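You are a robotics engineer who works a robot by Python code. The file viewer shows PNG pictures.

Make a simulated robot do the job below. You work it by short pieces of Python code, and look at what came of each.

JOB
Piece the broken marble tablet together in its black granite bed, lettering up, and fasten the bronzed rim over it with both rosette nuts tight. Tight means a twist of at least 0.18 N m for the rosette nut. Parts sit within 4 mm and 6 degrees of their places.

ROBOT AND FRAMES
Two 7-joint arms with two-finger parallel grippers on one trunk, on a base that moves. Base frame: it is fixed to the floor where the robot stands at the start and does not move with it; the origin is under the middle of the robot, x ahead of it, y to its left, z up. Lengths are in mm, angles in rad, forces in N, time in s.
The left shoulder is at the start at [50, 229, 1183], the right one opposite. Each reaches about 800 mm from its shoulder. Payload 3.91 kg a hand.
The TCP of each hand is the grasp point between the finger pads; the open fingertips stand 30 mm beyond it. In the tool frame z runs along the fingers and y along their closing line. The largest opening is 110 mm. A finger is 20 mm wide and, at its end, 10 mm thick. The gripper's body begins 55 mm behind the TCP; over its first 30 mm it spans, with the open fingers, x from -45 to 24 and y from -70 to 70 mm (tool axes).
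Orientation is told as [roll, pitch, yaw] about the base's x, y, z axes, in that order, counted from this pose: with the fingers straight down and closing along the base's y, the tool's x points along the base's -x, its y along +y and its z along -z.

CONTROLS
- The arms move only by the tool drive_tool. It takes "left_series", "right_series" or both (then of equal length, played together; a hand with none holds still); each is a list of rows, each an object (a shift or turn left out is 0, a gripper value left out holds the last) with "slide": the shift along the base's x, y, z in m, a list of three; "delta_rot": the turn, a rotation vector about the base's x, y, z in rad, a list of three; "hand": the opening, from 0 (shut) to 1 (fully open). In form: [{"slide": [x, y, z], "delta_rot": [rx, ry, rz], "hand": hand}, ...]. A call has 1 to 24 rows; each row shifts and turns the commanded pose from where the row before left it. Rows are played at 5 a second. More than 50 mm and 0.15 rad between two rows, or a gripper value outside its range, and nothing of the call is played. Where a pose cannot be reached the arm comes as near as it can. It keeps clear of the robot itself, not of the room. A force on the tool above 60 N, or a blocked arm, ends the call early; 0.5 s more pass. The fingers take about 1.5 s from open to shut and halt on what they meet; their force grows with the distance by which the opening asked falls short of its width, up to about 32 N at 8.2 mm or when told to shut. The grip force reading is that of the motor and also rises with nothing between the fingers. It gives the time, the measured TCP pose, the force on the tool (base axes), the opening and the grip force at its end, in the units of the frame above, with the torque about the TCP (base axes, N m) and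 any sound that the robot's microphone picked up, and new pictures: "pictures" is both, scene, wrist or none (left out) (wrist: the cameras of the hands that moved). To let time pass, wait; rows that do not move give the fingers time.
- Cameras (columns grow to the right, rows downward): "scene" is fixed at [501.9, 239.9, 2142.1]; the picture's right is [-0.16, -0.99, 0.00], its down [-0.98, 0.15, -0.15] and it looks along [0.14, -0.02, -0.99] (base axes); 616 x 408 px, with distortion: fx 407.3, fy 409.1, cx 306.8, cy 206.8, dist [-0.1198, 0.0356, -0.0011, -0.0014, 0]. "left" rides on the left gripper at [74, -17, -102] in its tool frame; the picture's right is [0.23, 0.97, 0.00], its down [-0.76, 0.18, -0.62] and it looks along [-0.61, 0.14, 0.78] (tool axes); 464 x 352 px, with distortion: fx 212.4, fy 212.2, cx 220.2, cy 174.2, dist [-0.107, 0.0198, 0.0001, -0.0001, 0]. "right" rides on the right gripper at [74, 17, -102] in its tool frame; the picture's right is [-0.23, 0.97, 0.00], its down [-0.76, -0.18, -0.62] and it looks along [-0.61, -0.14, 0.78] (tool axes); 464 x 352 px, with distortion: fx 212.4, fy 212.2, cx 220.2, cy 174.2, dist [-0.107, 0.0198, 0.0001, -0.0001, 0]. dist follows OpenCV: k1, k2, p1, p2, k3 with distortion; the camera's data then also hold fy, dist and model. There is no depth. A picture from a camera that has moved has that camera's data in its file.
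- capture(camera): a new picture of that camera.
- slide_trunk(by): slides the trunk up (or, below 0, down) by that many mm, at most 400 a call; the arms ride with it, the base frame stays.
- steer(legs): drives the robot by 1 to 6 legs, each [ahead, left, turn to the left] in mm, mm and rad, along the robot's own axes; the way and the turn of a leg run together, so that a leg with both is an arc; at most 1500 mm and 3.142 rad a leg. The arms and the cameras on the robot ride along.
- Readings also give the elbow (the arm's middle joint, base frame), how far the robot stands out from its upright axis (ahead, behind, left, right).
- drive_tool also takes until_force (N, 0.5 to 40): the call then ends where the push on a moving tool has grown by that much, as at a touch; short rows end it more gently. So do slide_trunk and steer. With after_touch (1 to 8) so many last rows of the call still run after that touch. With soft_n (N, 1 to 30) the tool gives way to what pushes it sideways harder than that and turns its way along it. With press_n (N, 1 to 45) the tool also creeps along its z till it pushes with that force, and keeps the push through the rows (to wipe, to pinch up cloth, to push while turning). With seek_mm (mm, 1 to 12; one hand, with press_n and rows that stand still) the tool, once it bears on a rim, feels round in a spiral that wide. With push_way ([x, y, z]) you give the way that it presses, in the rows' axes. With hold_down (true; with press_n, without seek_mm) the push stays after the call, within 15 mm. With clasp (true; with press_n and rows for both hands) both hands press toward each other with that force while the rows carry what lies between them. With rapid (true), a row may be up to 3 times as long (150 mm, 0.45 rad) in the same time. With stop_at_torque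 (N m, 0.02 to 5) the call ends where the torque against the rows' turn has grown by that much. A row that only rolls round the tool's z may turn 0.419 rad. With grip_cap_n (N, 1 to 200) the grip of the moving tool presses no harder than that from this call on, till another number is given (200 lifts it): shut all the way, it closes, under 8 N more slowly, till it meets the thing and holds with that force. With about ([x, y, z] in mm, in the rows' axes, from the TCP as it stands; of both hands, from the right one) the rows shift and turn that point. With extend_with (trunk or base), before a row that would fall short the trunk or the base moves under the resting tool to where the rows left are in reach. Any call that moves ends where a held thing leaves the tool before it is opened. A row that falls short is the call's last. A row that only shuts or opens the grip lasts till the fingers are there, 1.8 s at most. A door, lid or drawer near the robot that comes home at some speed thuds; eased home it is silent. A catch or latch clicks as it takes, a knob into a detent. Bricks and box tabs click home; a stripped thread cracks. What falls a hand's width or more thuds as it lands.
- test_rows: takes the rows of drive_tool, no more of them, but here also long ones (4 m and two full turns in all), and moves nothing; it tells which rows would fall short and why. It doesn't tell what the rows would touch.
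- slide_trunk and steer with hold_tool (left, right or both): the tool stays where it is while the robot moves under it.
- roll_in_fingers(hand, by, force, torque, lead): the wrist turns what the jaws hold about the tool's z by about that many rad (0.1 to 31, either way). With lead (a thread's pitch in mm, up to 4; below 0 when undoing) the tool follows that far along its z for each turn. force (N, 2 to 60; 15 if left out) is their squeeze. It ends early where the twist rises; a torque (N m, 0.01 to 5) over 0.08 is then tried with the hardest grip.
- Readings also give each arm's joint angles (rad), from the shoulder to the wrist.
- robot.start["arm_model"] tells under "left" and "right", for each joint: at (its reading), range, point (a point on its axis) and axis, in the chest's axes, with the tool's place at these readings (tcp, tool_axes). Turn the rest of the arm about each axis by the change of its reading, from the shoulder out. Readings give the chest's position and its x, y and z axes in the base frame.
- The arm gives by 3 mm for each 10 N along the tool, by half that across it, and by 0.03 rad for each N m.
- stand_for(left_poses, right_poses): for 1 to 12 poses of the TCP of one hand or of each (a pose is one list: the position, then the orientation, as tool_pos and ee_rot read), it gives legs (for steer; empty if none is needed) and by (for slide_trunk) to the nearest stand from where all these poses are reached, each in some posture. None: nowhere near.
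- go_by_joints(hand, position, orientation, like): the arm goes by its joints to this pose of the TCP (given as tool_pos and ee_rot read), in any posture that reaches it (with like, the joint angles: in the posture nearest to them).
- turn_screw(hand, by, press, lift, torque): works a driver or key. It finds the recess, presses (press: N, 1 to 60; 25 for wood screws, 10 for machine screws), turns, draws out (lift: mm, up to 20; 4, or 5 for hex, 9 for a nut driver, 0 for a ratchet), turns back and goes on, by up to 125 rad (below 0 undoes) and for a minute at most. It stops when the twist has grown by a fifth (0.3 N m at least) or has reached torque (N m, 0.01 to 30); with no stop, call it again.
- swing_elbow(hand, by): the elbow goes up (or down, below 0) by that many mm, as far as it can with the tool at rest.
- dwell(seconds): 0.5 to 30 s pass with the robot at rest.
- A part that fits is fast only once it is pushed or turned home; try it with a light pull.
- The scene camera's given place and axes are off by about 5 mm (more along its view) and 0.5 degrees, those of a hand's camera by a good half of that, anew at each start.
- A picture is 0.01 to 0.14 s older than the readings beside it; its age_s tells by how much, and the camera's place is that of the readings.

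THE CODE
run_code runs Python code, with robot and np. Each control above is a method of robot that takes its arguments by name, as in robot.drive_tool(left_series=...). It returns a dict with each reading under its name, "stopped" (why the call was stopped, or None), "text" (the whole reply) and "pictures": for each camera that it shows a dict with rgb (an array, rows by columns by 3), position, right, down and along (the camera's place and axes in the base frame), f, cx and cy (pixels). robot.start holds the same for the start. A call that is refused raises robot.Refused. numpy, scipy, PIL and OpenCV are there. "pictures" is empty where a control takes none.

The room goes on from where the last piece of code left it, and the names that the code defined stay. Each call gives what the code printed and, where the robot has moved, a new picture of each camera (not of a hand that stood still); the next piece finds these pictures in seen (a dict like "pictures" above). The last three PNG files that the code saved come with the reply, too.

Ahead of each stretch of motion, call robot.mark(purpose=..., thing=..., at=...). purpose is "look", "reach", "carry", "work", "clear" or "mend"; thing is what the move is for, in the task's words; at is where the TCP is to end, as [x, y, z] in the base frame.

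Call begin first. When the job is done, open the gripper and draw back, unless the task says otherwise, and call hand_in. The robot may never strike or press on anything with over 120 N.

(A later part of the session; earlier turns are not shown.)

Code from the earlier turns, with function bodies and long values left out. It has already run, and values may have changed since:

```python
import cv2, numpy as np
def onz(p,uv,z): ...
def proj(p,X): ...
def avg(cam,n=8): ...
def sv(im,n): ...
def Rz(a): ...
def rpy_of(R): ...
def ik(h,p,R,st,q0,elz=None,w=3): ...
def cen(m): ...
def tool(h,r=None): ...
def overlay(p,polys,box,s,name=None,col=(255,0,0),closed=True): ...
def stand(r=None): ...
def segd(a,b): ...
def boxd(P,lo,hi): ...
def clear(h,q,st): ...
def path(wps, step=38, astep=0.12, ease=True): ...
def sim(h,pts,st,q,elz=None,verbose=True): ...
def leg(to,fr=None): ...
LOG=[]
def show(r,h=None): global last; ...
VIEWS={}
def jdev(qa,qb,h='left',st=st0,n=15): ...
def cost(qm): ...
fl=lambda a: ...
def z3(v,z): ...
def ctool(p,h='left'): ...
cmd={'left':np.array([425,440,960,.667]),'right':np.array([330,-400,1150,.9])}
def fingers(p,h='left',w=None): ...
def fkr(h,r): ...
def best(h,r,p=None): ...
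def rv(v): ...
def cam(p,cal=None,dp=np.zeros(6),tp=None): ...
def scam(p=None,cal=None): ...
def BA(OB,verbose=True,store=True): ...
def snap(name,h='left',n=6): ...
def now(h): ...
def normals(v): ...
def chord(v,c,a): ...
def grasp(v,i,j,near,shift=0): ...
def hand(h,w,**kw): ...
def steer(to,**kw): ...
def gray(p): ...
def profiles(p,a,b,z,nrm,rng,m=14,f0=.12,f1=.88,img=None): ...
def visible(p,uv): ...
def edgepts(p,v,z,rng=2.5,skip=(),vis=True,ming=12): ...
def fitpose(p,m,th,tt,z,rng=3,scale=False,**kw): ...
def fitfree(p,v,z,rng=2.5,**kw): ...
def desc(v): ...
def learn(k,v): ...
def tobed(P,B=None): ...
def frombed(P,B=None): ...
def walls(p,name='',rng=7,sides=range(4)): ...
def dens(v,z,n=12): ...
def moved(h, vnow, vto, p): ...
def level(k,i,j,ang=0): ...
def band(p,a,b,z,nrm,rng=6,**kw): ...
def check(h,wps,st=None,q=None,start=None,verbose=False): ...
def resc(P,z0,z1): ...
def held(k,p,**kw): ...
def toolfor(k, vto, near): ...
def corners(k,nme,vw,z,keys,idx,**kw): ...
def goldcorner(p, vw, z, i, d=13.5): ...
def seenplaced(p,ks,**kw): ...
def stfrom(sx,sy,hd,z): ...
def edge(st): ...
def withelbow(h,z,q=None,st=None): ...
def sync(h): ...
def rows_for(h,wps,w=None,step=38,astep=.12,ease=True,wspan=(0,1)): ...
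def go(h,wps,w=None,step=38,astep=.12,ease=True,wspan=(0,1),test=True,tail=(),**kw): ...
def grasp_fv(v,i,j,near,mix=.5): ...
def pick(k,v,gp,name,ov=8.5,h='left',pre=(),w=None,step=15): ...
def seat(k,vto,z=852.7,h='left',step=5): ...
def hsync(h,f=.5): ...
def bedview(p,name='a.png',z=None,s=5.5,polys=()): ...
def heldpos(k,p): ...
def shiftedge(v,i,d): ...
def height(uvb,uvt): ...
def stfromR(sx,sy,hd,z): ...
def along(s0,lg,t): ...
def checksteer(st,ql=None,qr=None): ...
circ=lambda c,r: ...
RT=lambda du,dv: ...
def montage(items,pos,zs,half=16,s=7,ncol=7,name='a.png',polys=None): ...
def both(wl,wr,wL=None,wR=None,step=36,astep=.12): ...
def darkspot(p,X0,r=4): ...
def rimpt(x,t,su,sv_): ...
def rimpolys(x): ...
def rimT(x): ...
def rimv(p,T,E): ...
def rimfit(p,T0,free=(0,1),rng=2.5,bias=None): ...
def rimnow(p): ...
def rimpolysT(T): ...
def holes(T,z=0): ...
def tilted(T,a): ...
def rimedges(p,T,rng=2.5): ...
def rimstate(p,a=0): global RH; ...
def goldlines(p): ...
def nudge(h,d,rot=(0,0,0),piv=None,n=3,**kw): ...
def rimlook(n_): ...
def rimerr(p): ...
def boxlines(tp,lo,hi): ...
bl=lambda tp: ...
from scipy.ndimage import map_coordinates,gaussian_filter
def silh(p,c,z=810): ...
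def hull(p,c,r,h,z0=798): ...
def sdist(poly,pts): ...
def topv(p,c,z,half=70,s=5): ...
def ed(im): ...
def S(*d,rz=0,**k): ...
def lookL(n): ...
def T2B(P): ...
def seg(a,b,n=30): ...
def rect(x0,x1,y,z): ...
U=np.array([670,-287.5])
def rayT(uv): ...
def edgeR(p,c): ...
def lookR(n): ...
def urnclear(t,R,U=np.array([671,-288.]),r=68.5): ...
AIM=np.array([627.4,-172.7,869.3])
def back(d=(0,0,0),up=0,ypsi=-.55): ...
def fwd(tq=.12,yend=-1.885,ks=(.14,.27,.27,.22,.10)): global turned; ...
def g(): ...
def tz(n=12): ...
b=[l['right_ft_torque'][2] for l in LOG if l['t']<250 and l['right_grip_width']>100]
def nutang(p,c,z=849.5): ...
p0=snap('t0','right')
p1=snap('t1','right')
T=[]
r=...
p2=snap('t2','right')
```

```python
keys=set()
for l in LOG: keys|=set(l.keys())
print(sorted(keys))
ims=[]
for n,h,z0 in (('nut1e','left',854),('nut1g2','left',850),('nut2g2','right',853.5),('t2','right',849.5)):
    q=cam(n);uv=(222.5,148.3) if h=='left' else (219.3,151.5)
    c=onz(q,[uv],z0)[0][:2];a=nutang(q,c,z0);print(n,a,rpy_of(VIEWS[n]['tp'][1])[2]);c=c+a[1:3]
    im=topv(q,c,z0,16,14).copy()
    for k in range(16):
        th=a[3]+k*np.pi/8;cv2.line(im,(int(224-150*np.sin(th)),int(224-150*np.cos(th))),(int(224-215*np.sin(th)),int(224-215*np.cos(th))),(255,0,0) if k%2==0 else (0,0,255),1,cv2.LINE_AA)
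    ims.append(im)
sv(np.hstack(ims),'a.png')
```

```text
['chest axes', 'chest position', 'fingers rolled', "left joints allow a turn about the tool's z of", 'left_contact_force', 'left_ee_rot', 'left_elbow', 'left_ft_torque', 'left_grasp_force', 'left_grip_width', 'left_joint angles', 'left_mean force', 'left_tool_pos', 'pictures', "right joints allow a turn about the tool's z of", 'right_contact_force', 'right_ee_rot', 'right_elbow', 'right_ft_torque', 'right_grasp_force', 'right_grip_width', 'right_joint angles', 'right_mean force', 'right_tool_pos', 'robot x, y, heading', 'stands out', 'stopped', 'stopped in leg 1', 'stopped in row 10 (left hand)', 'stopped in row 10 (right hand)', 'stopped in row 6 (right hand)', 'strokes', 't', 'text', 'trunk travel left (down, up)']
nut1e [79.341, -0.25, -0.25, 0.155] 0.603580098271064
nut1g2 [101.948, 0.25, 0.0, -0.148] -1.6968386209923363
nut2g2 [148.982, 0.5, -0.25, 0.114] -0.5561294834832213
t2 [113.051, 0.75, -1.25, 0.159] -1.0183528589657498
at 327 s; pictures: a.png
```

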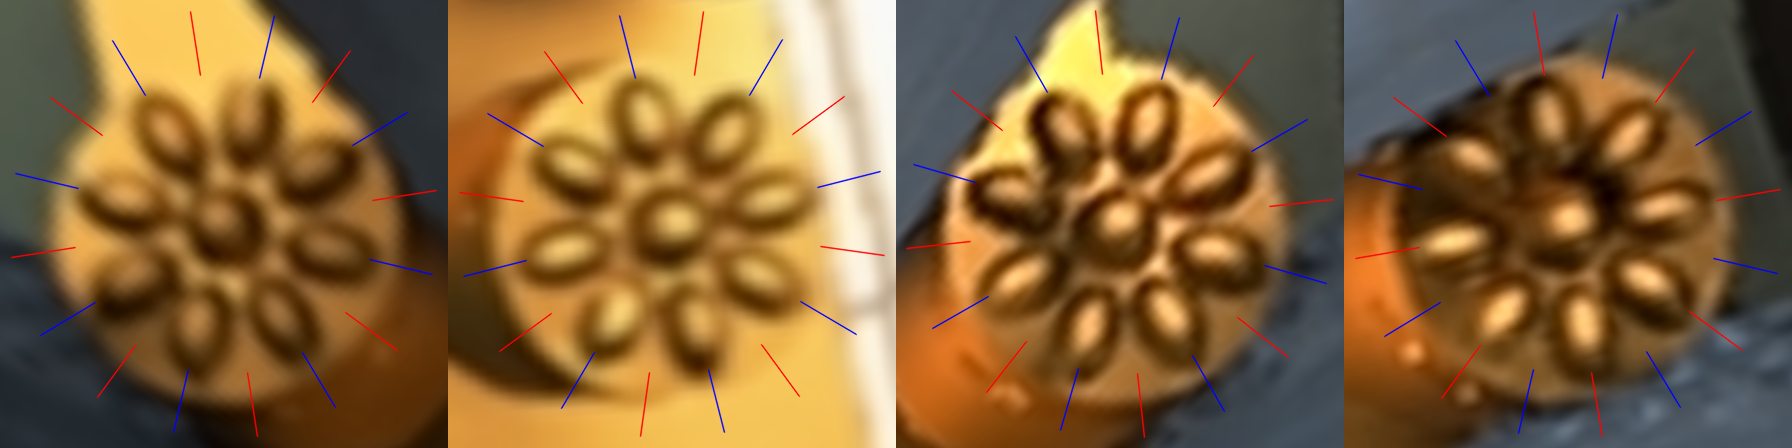

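```python
robot.mark(purpose='clear',thing='rosette nut',at=[520,-160,965])
hand('right',40)
cmd['right'][3]=-1.02;sync('right');x,y,z,yw=cmd['right'];print(cmd['right'])
go('right',[[x-.5,y+1.5,897,yw],[x-8,y+8,928,yw],[590,-158,952,yw+.05],[520,-160,965,yw+.15]],step=24)
pr=snap('final_r','right');pl=snap('final_l','left');ps=scam(avg('scene'))
overlay(ps,[z3(circ(U,68.5),973)],(310,140,510,270),7,'a.png')
sv(topv(pr,(597,-37),831,180,3),'b.png')
s0=robot.start['pictures']['scene']['rgb'];sv(np.vstack([cv2.resize(a[60:380,50:540],None,fx=2.5,fy=2.5,interpolation=cv2.INTER_CUBIC) for a in (s0,ps['rgb'])]),'c.png')
```

```text
t 327.5 stopped None stand [ 186.1  277.5   -0.  1178.7]
right [627.3, -172.1, 867.7] [0.002, 0.003, -1.024] F [0.0, 1.4, 0.4] T [0.01, 0.02, 0.0] w 39.6 g 0.1
   q [1.353, 1.244, -1.672, 1.538, 1.511, -1.262, 1.328] elbow [347.9, -238.8, 1153.0] (-4, 'wr', 'urn')
[ 627.67 -171.81  868.16   -1.02]
t 329.9 stopped None stand [ 186.1  277.5   -0.  1178.7]
right [519.0, -161.0, 965.2] [0.0, -0.003, -0.877] F [0.8, -0.6, 0.5] T [0.01, 0.03, 0.02] w 39.6 g 0.1
   q [1.454, 1.625, -1.538, 2.04, 1.536, -1.492, 1.292] elbow [238.0, -261.8, 1176.2] (85, 'hand', 'urn')
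   rows 10 cmd [ 520.   -160.    965.     -0.87] est [ 519.68 -160.65  965.01] [   0.89   -2.87 -877.73]
at 330 s; pictures: scene, right, a.png, b.png, c.png
```

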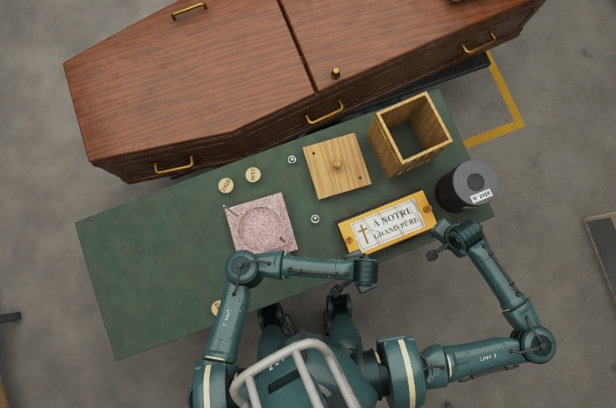

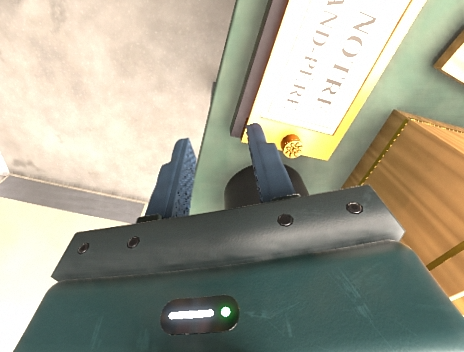

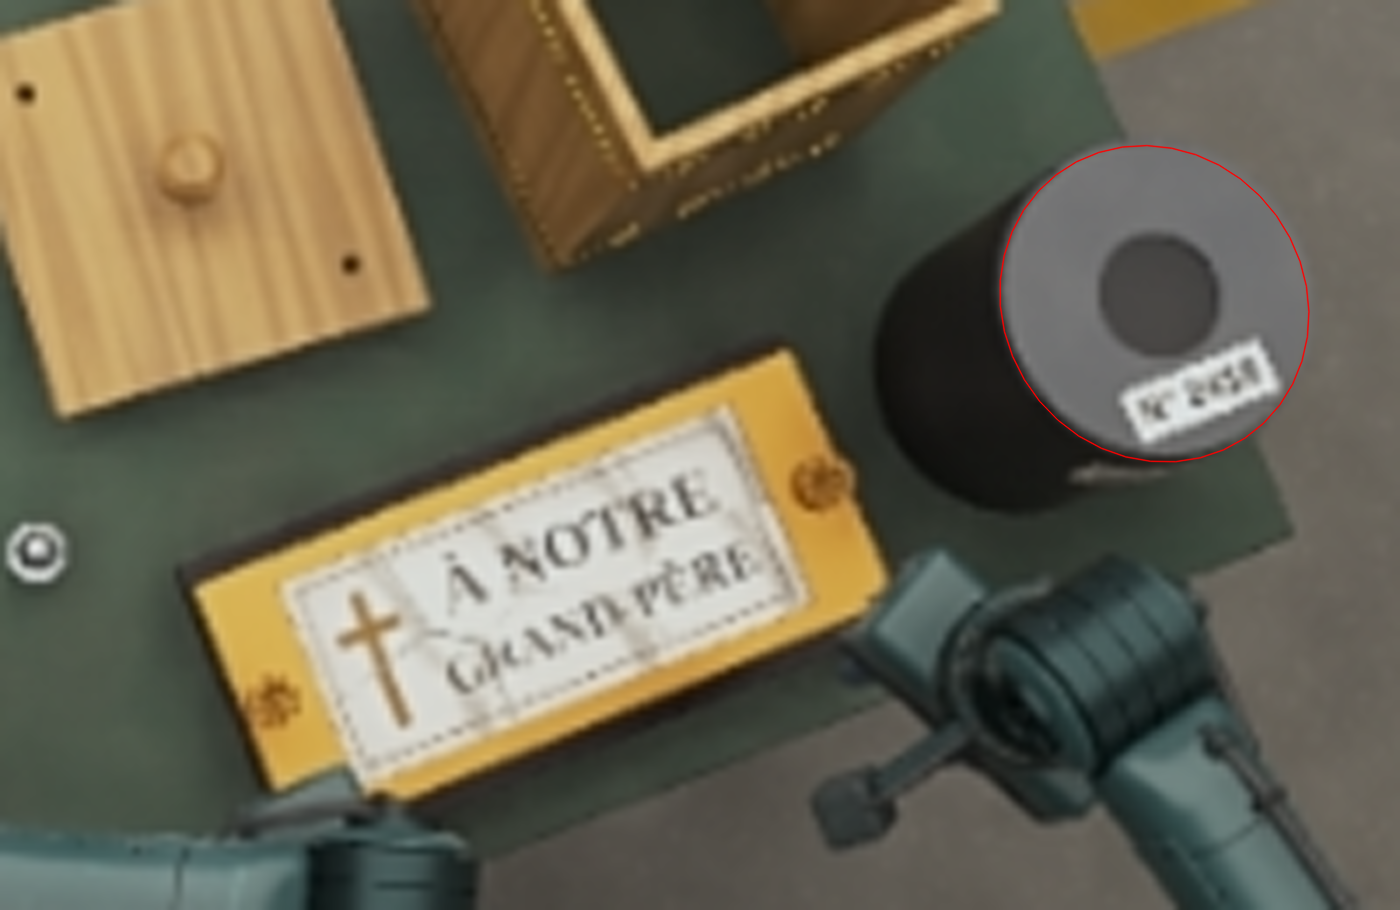

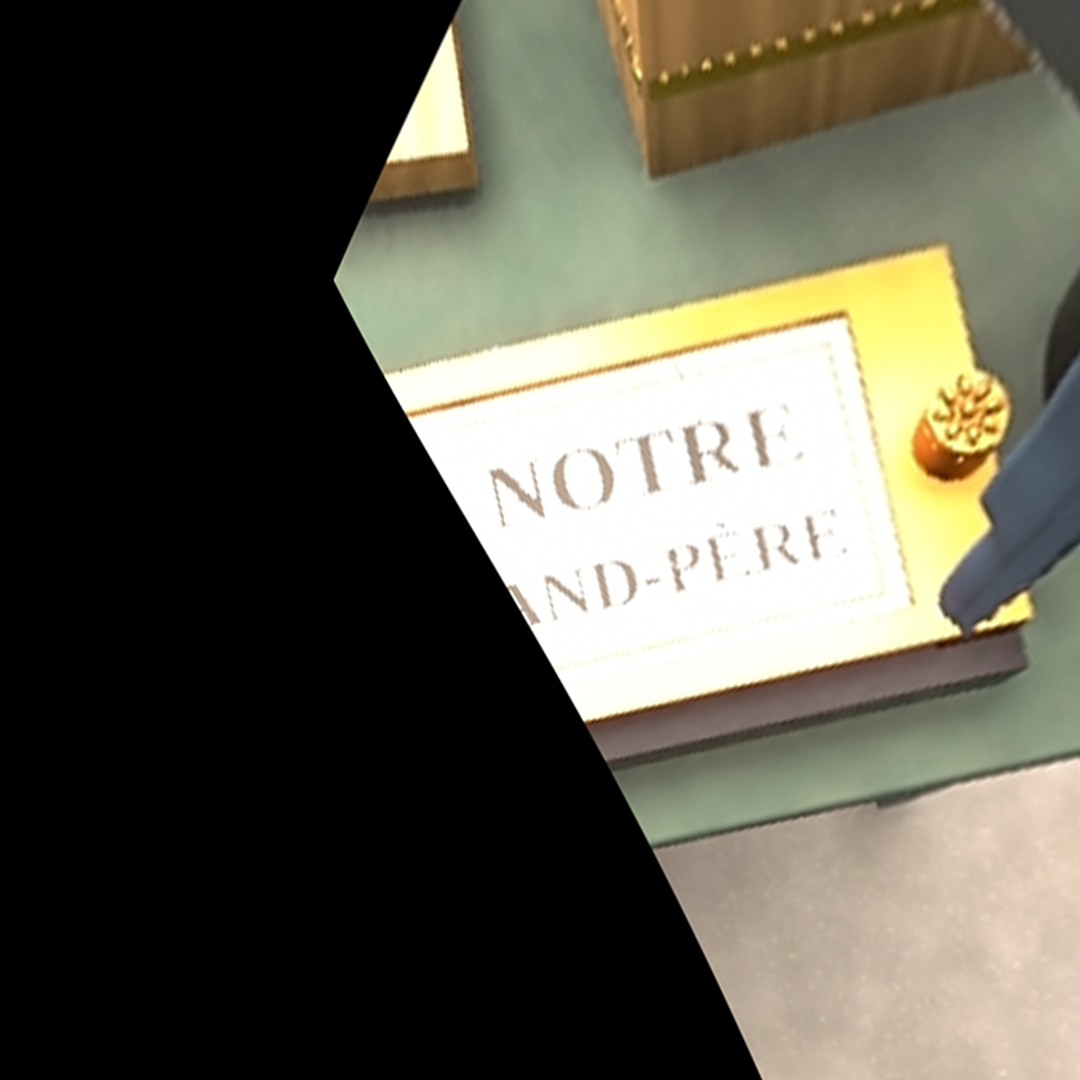

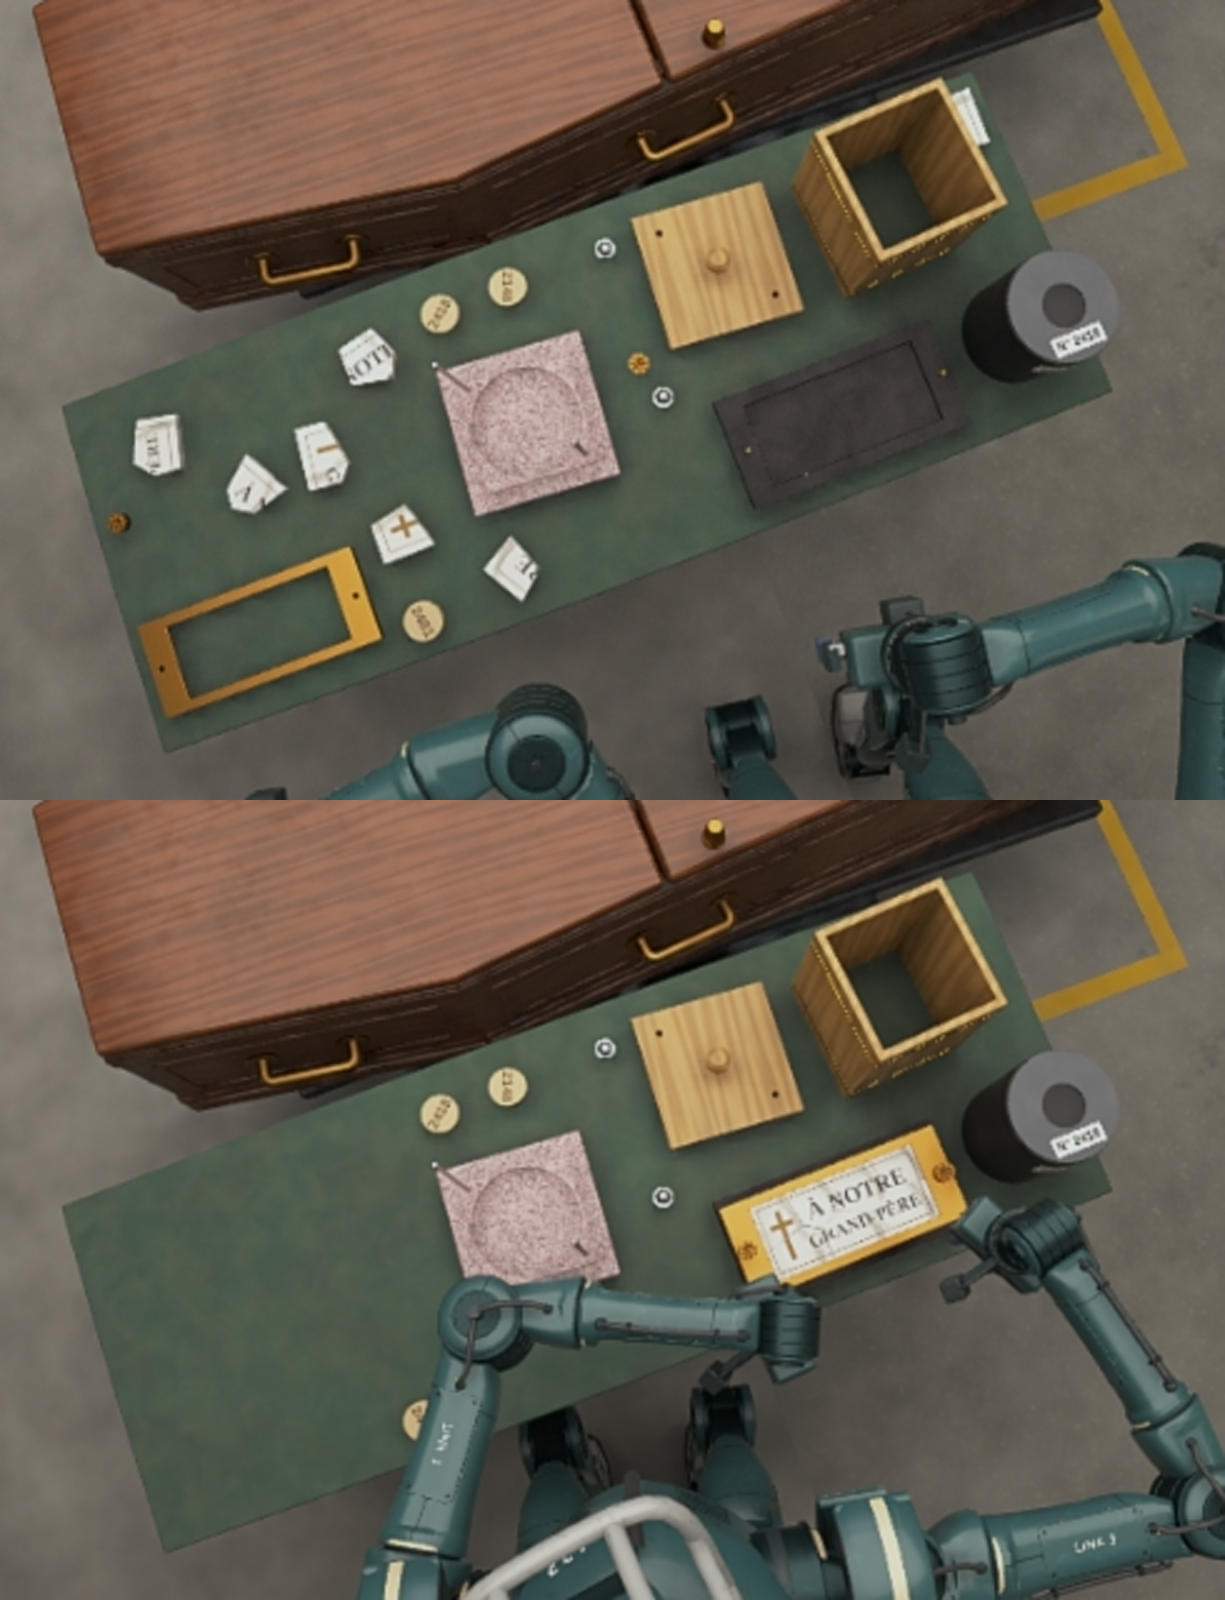

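Request:
hand_in()

```text
Handed in.
```

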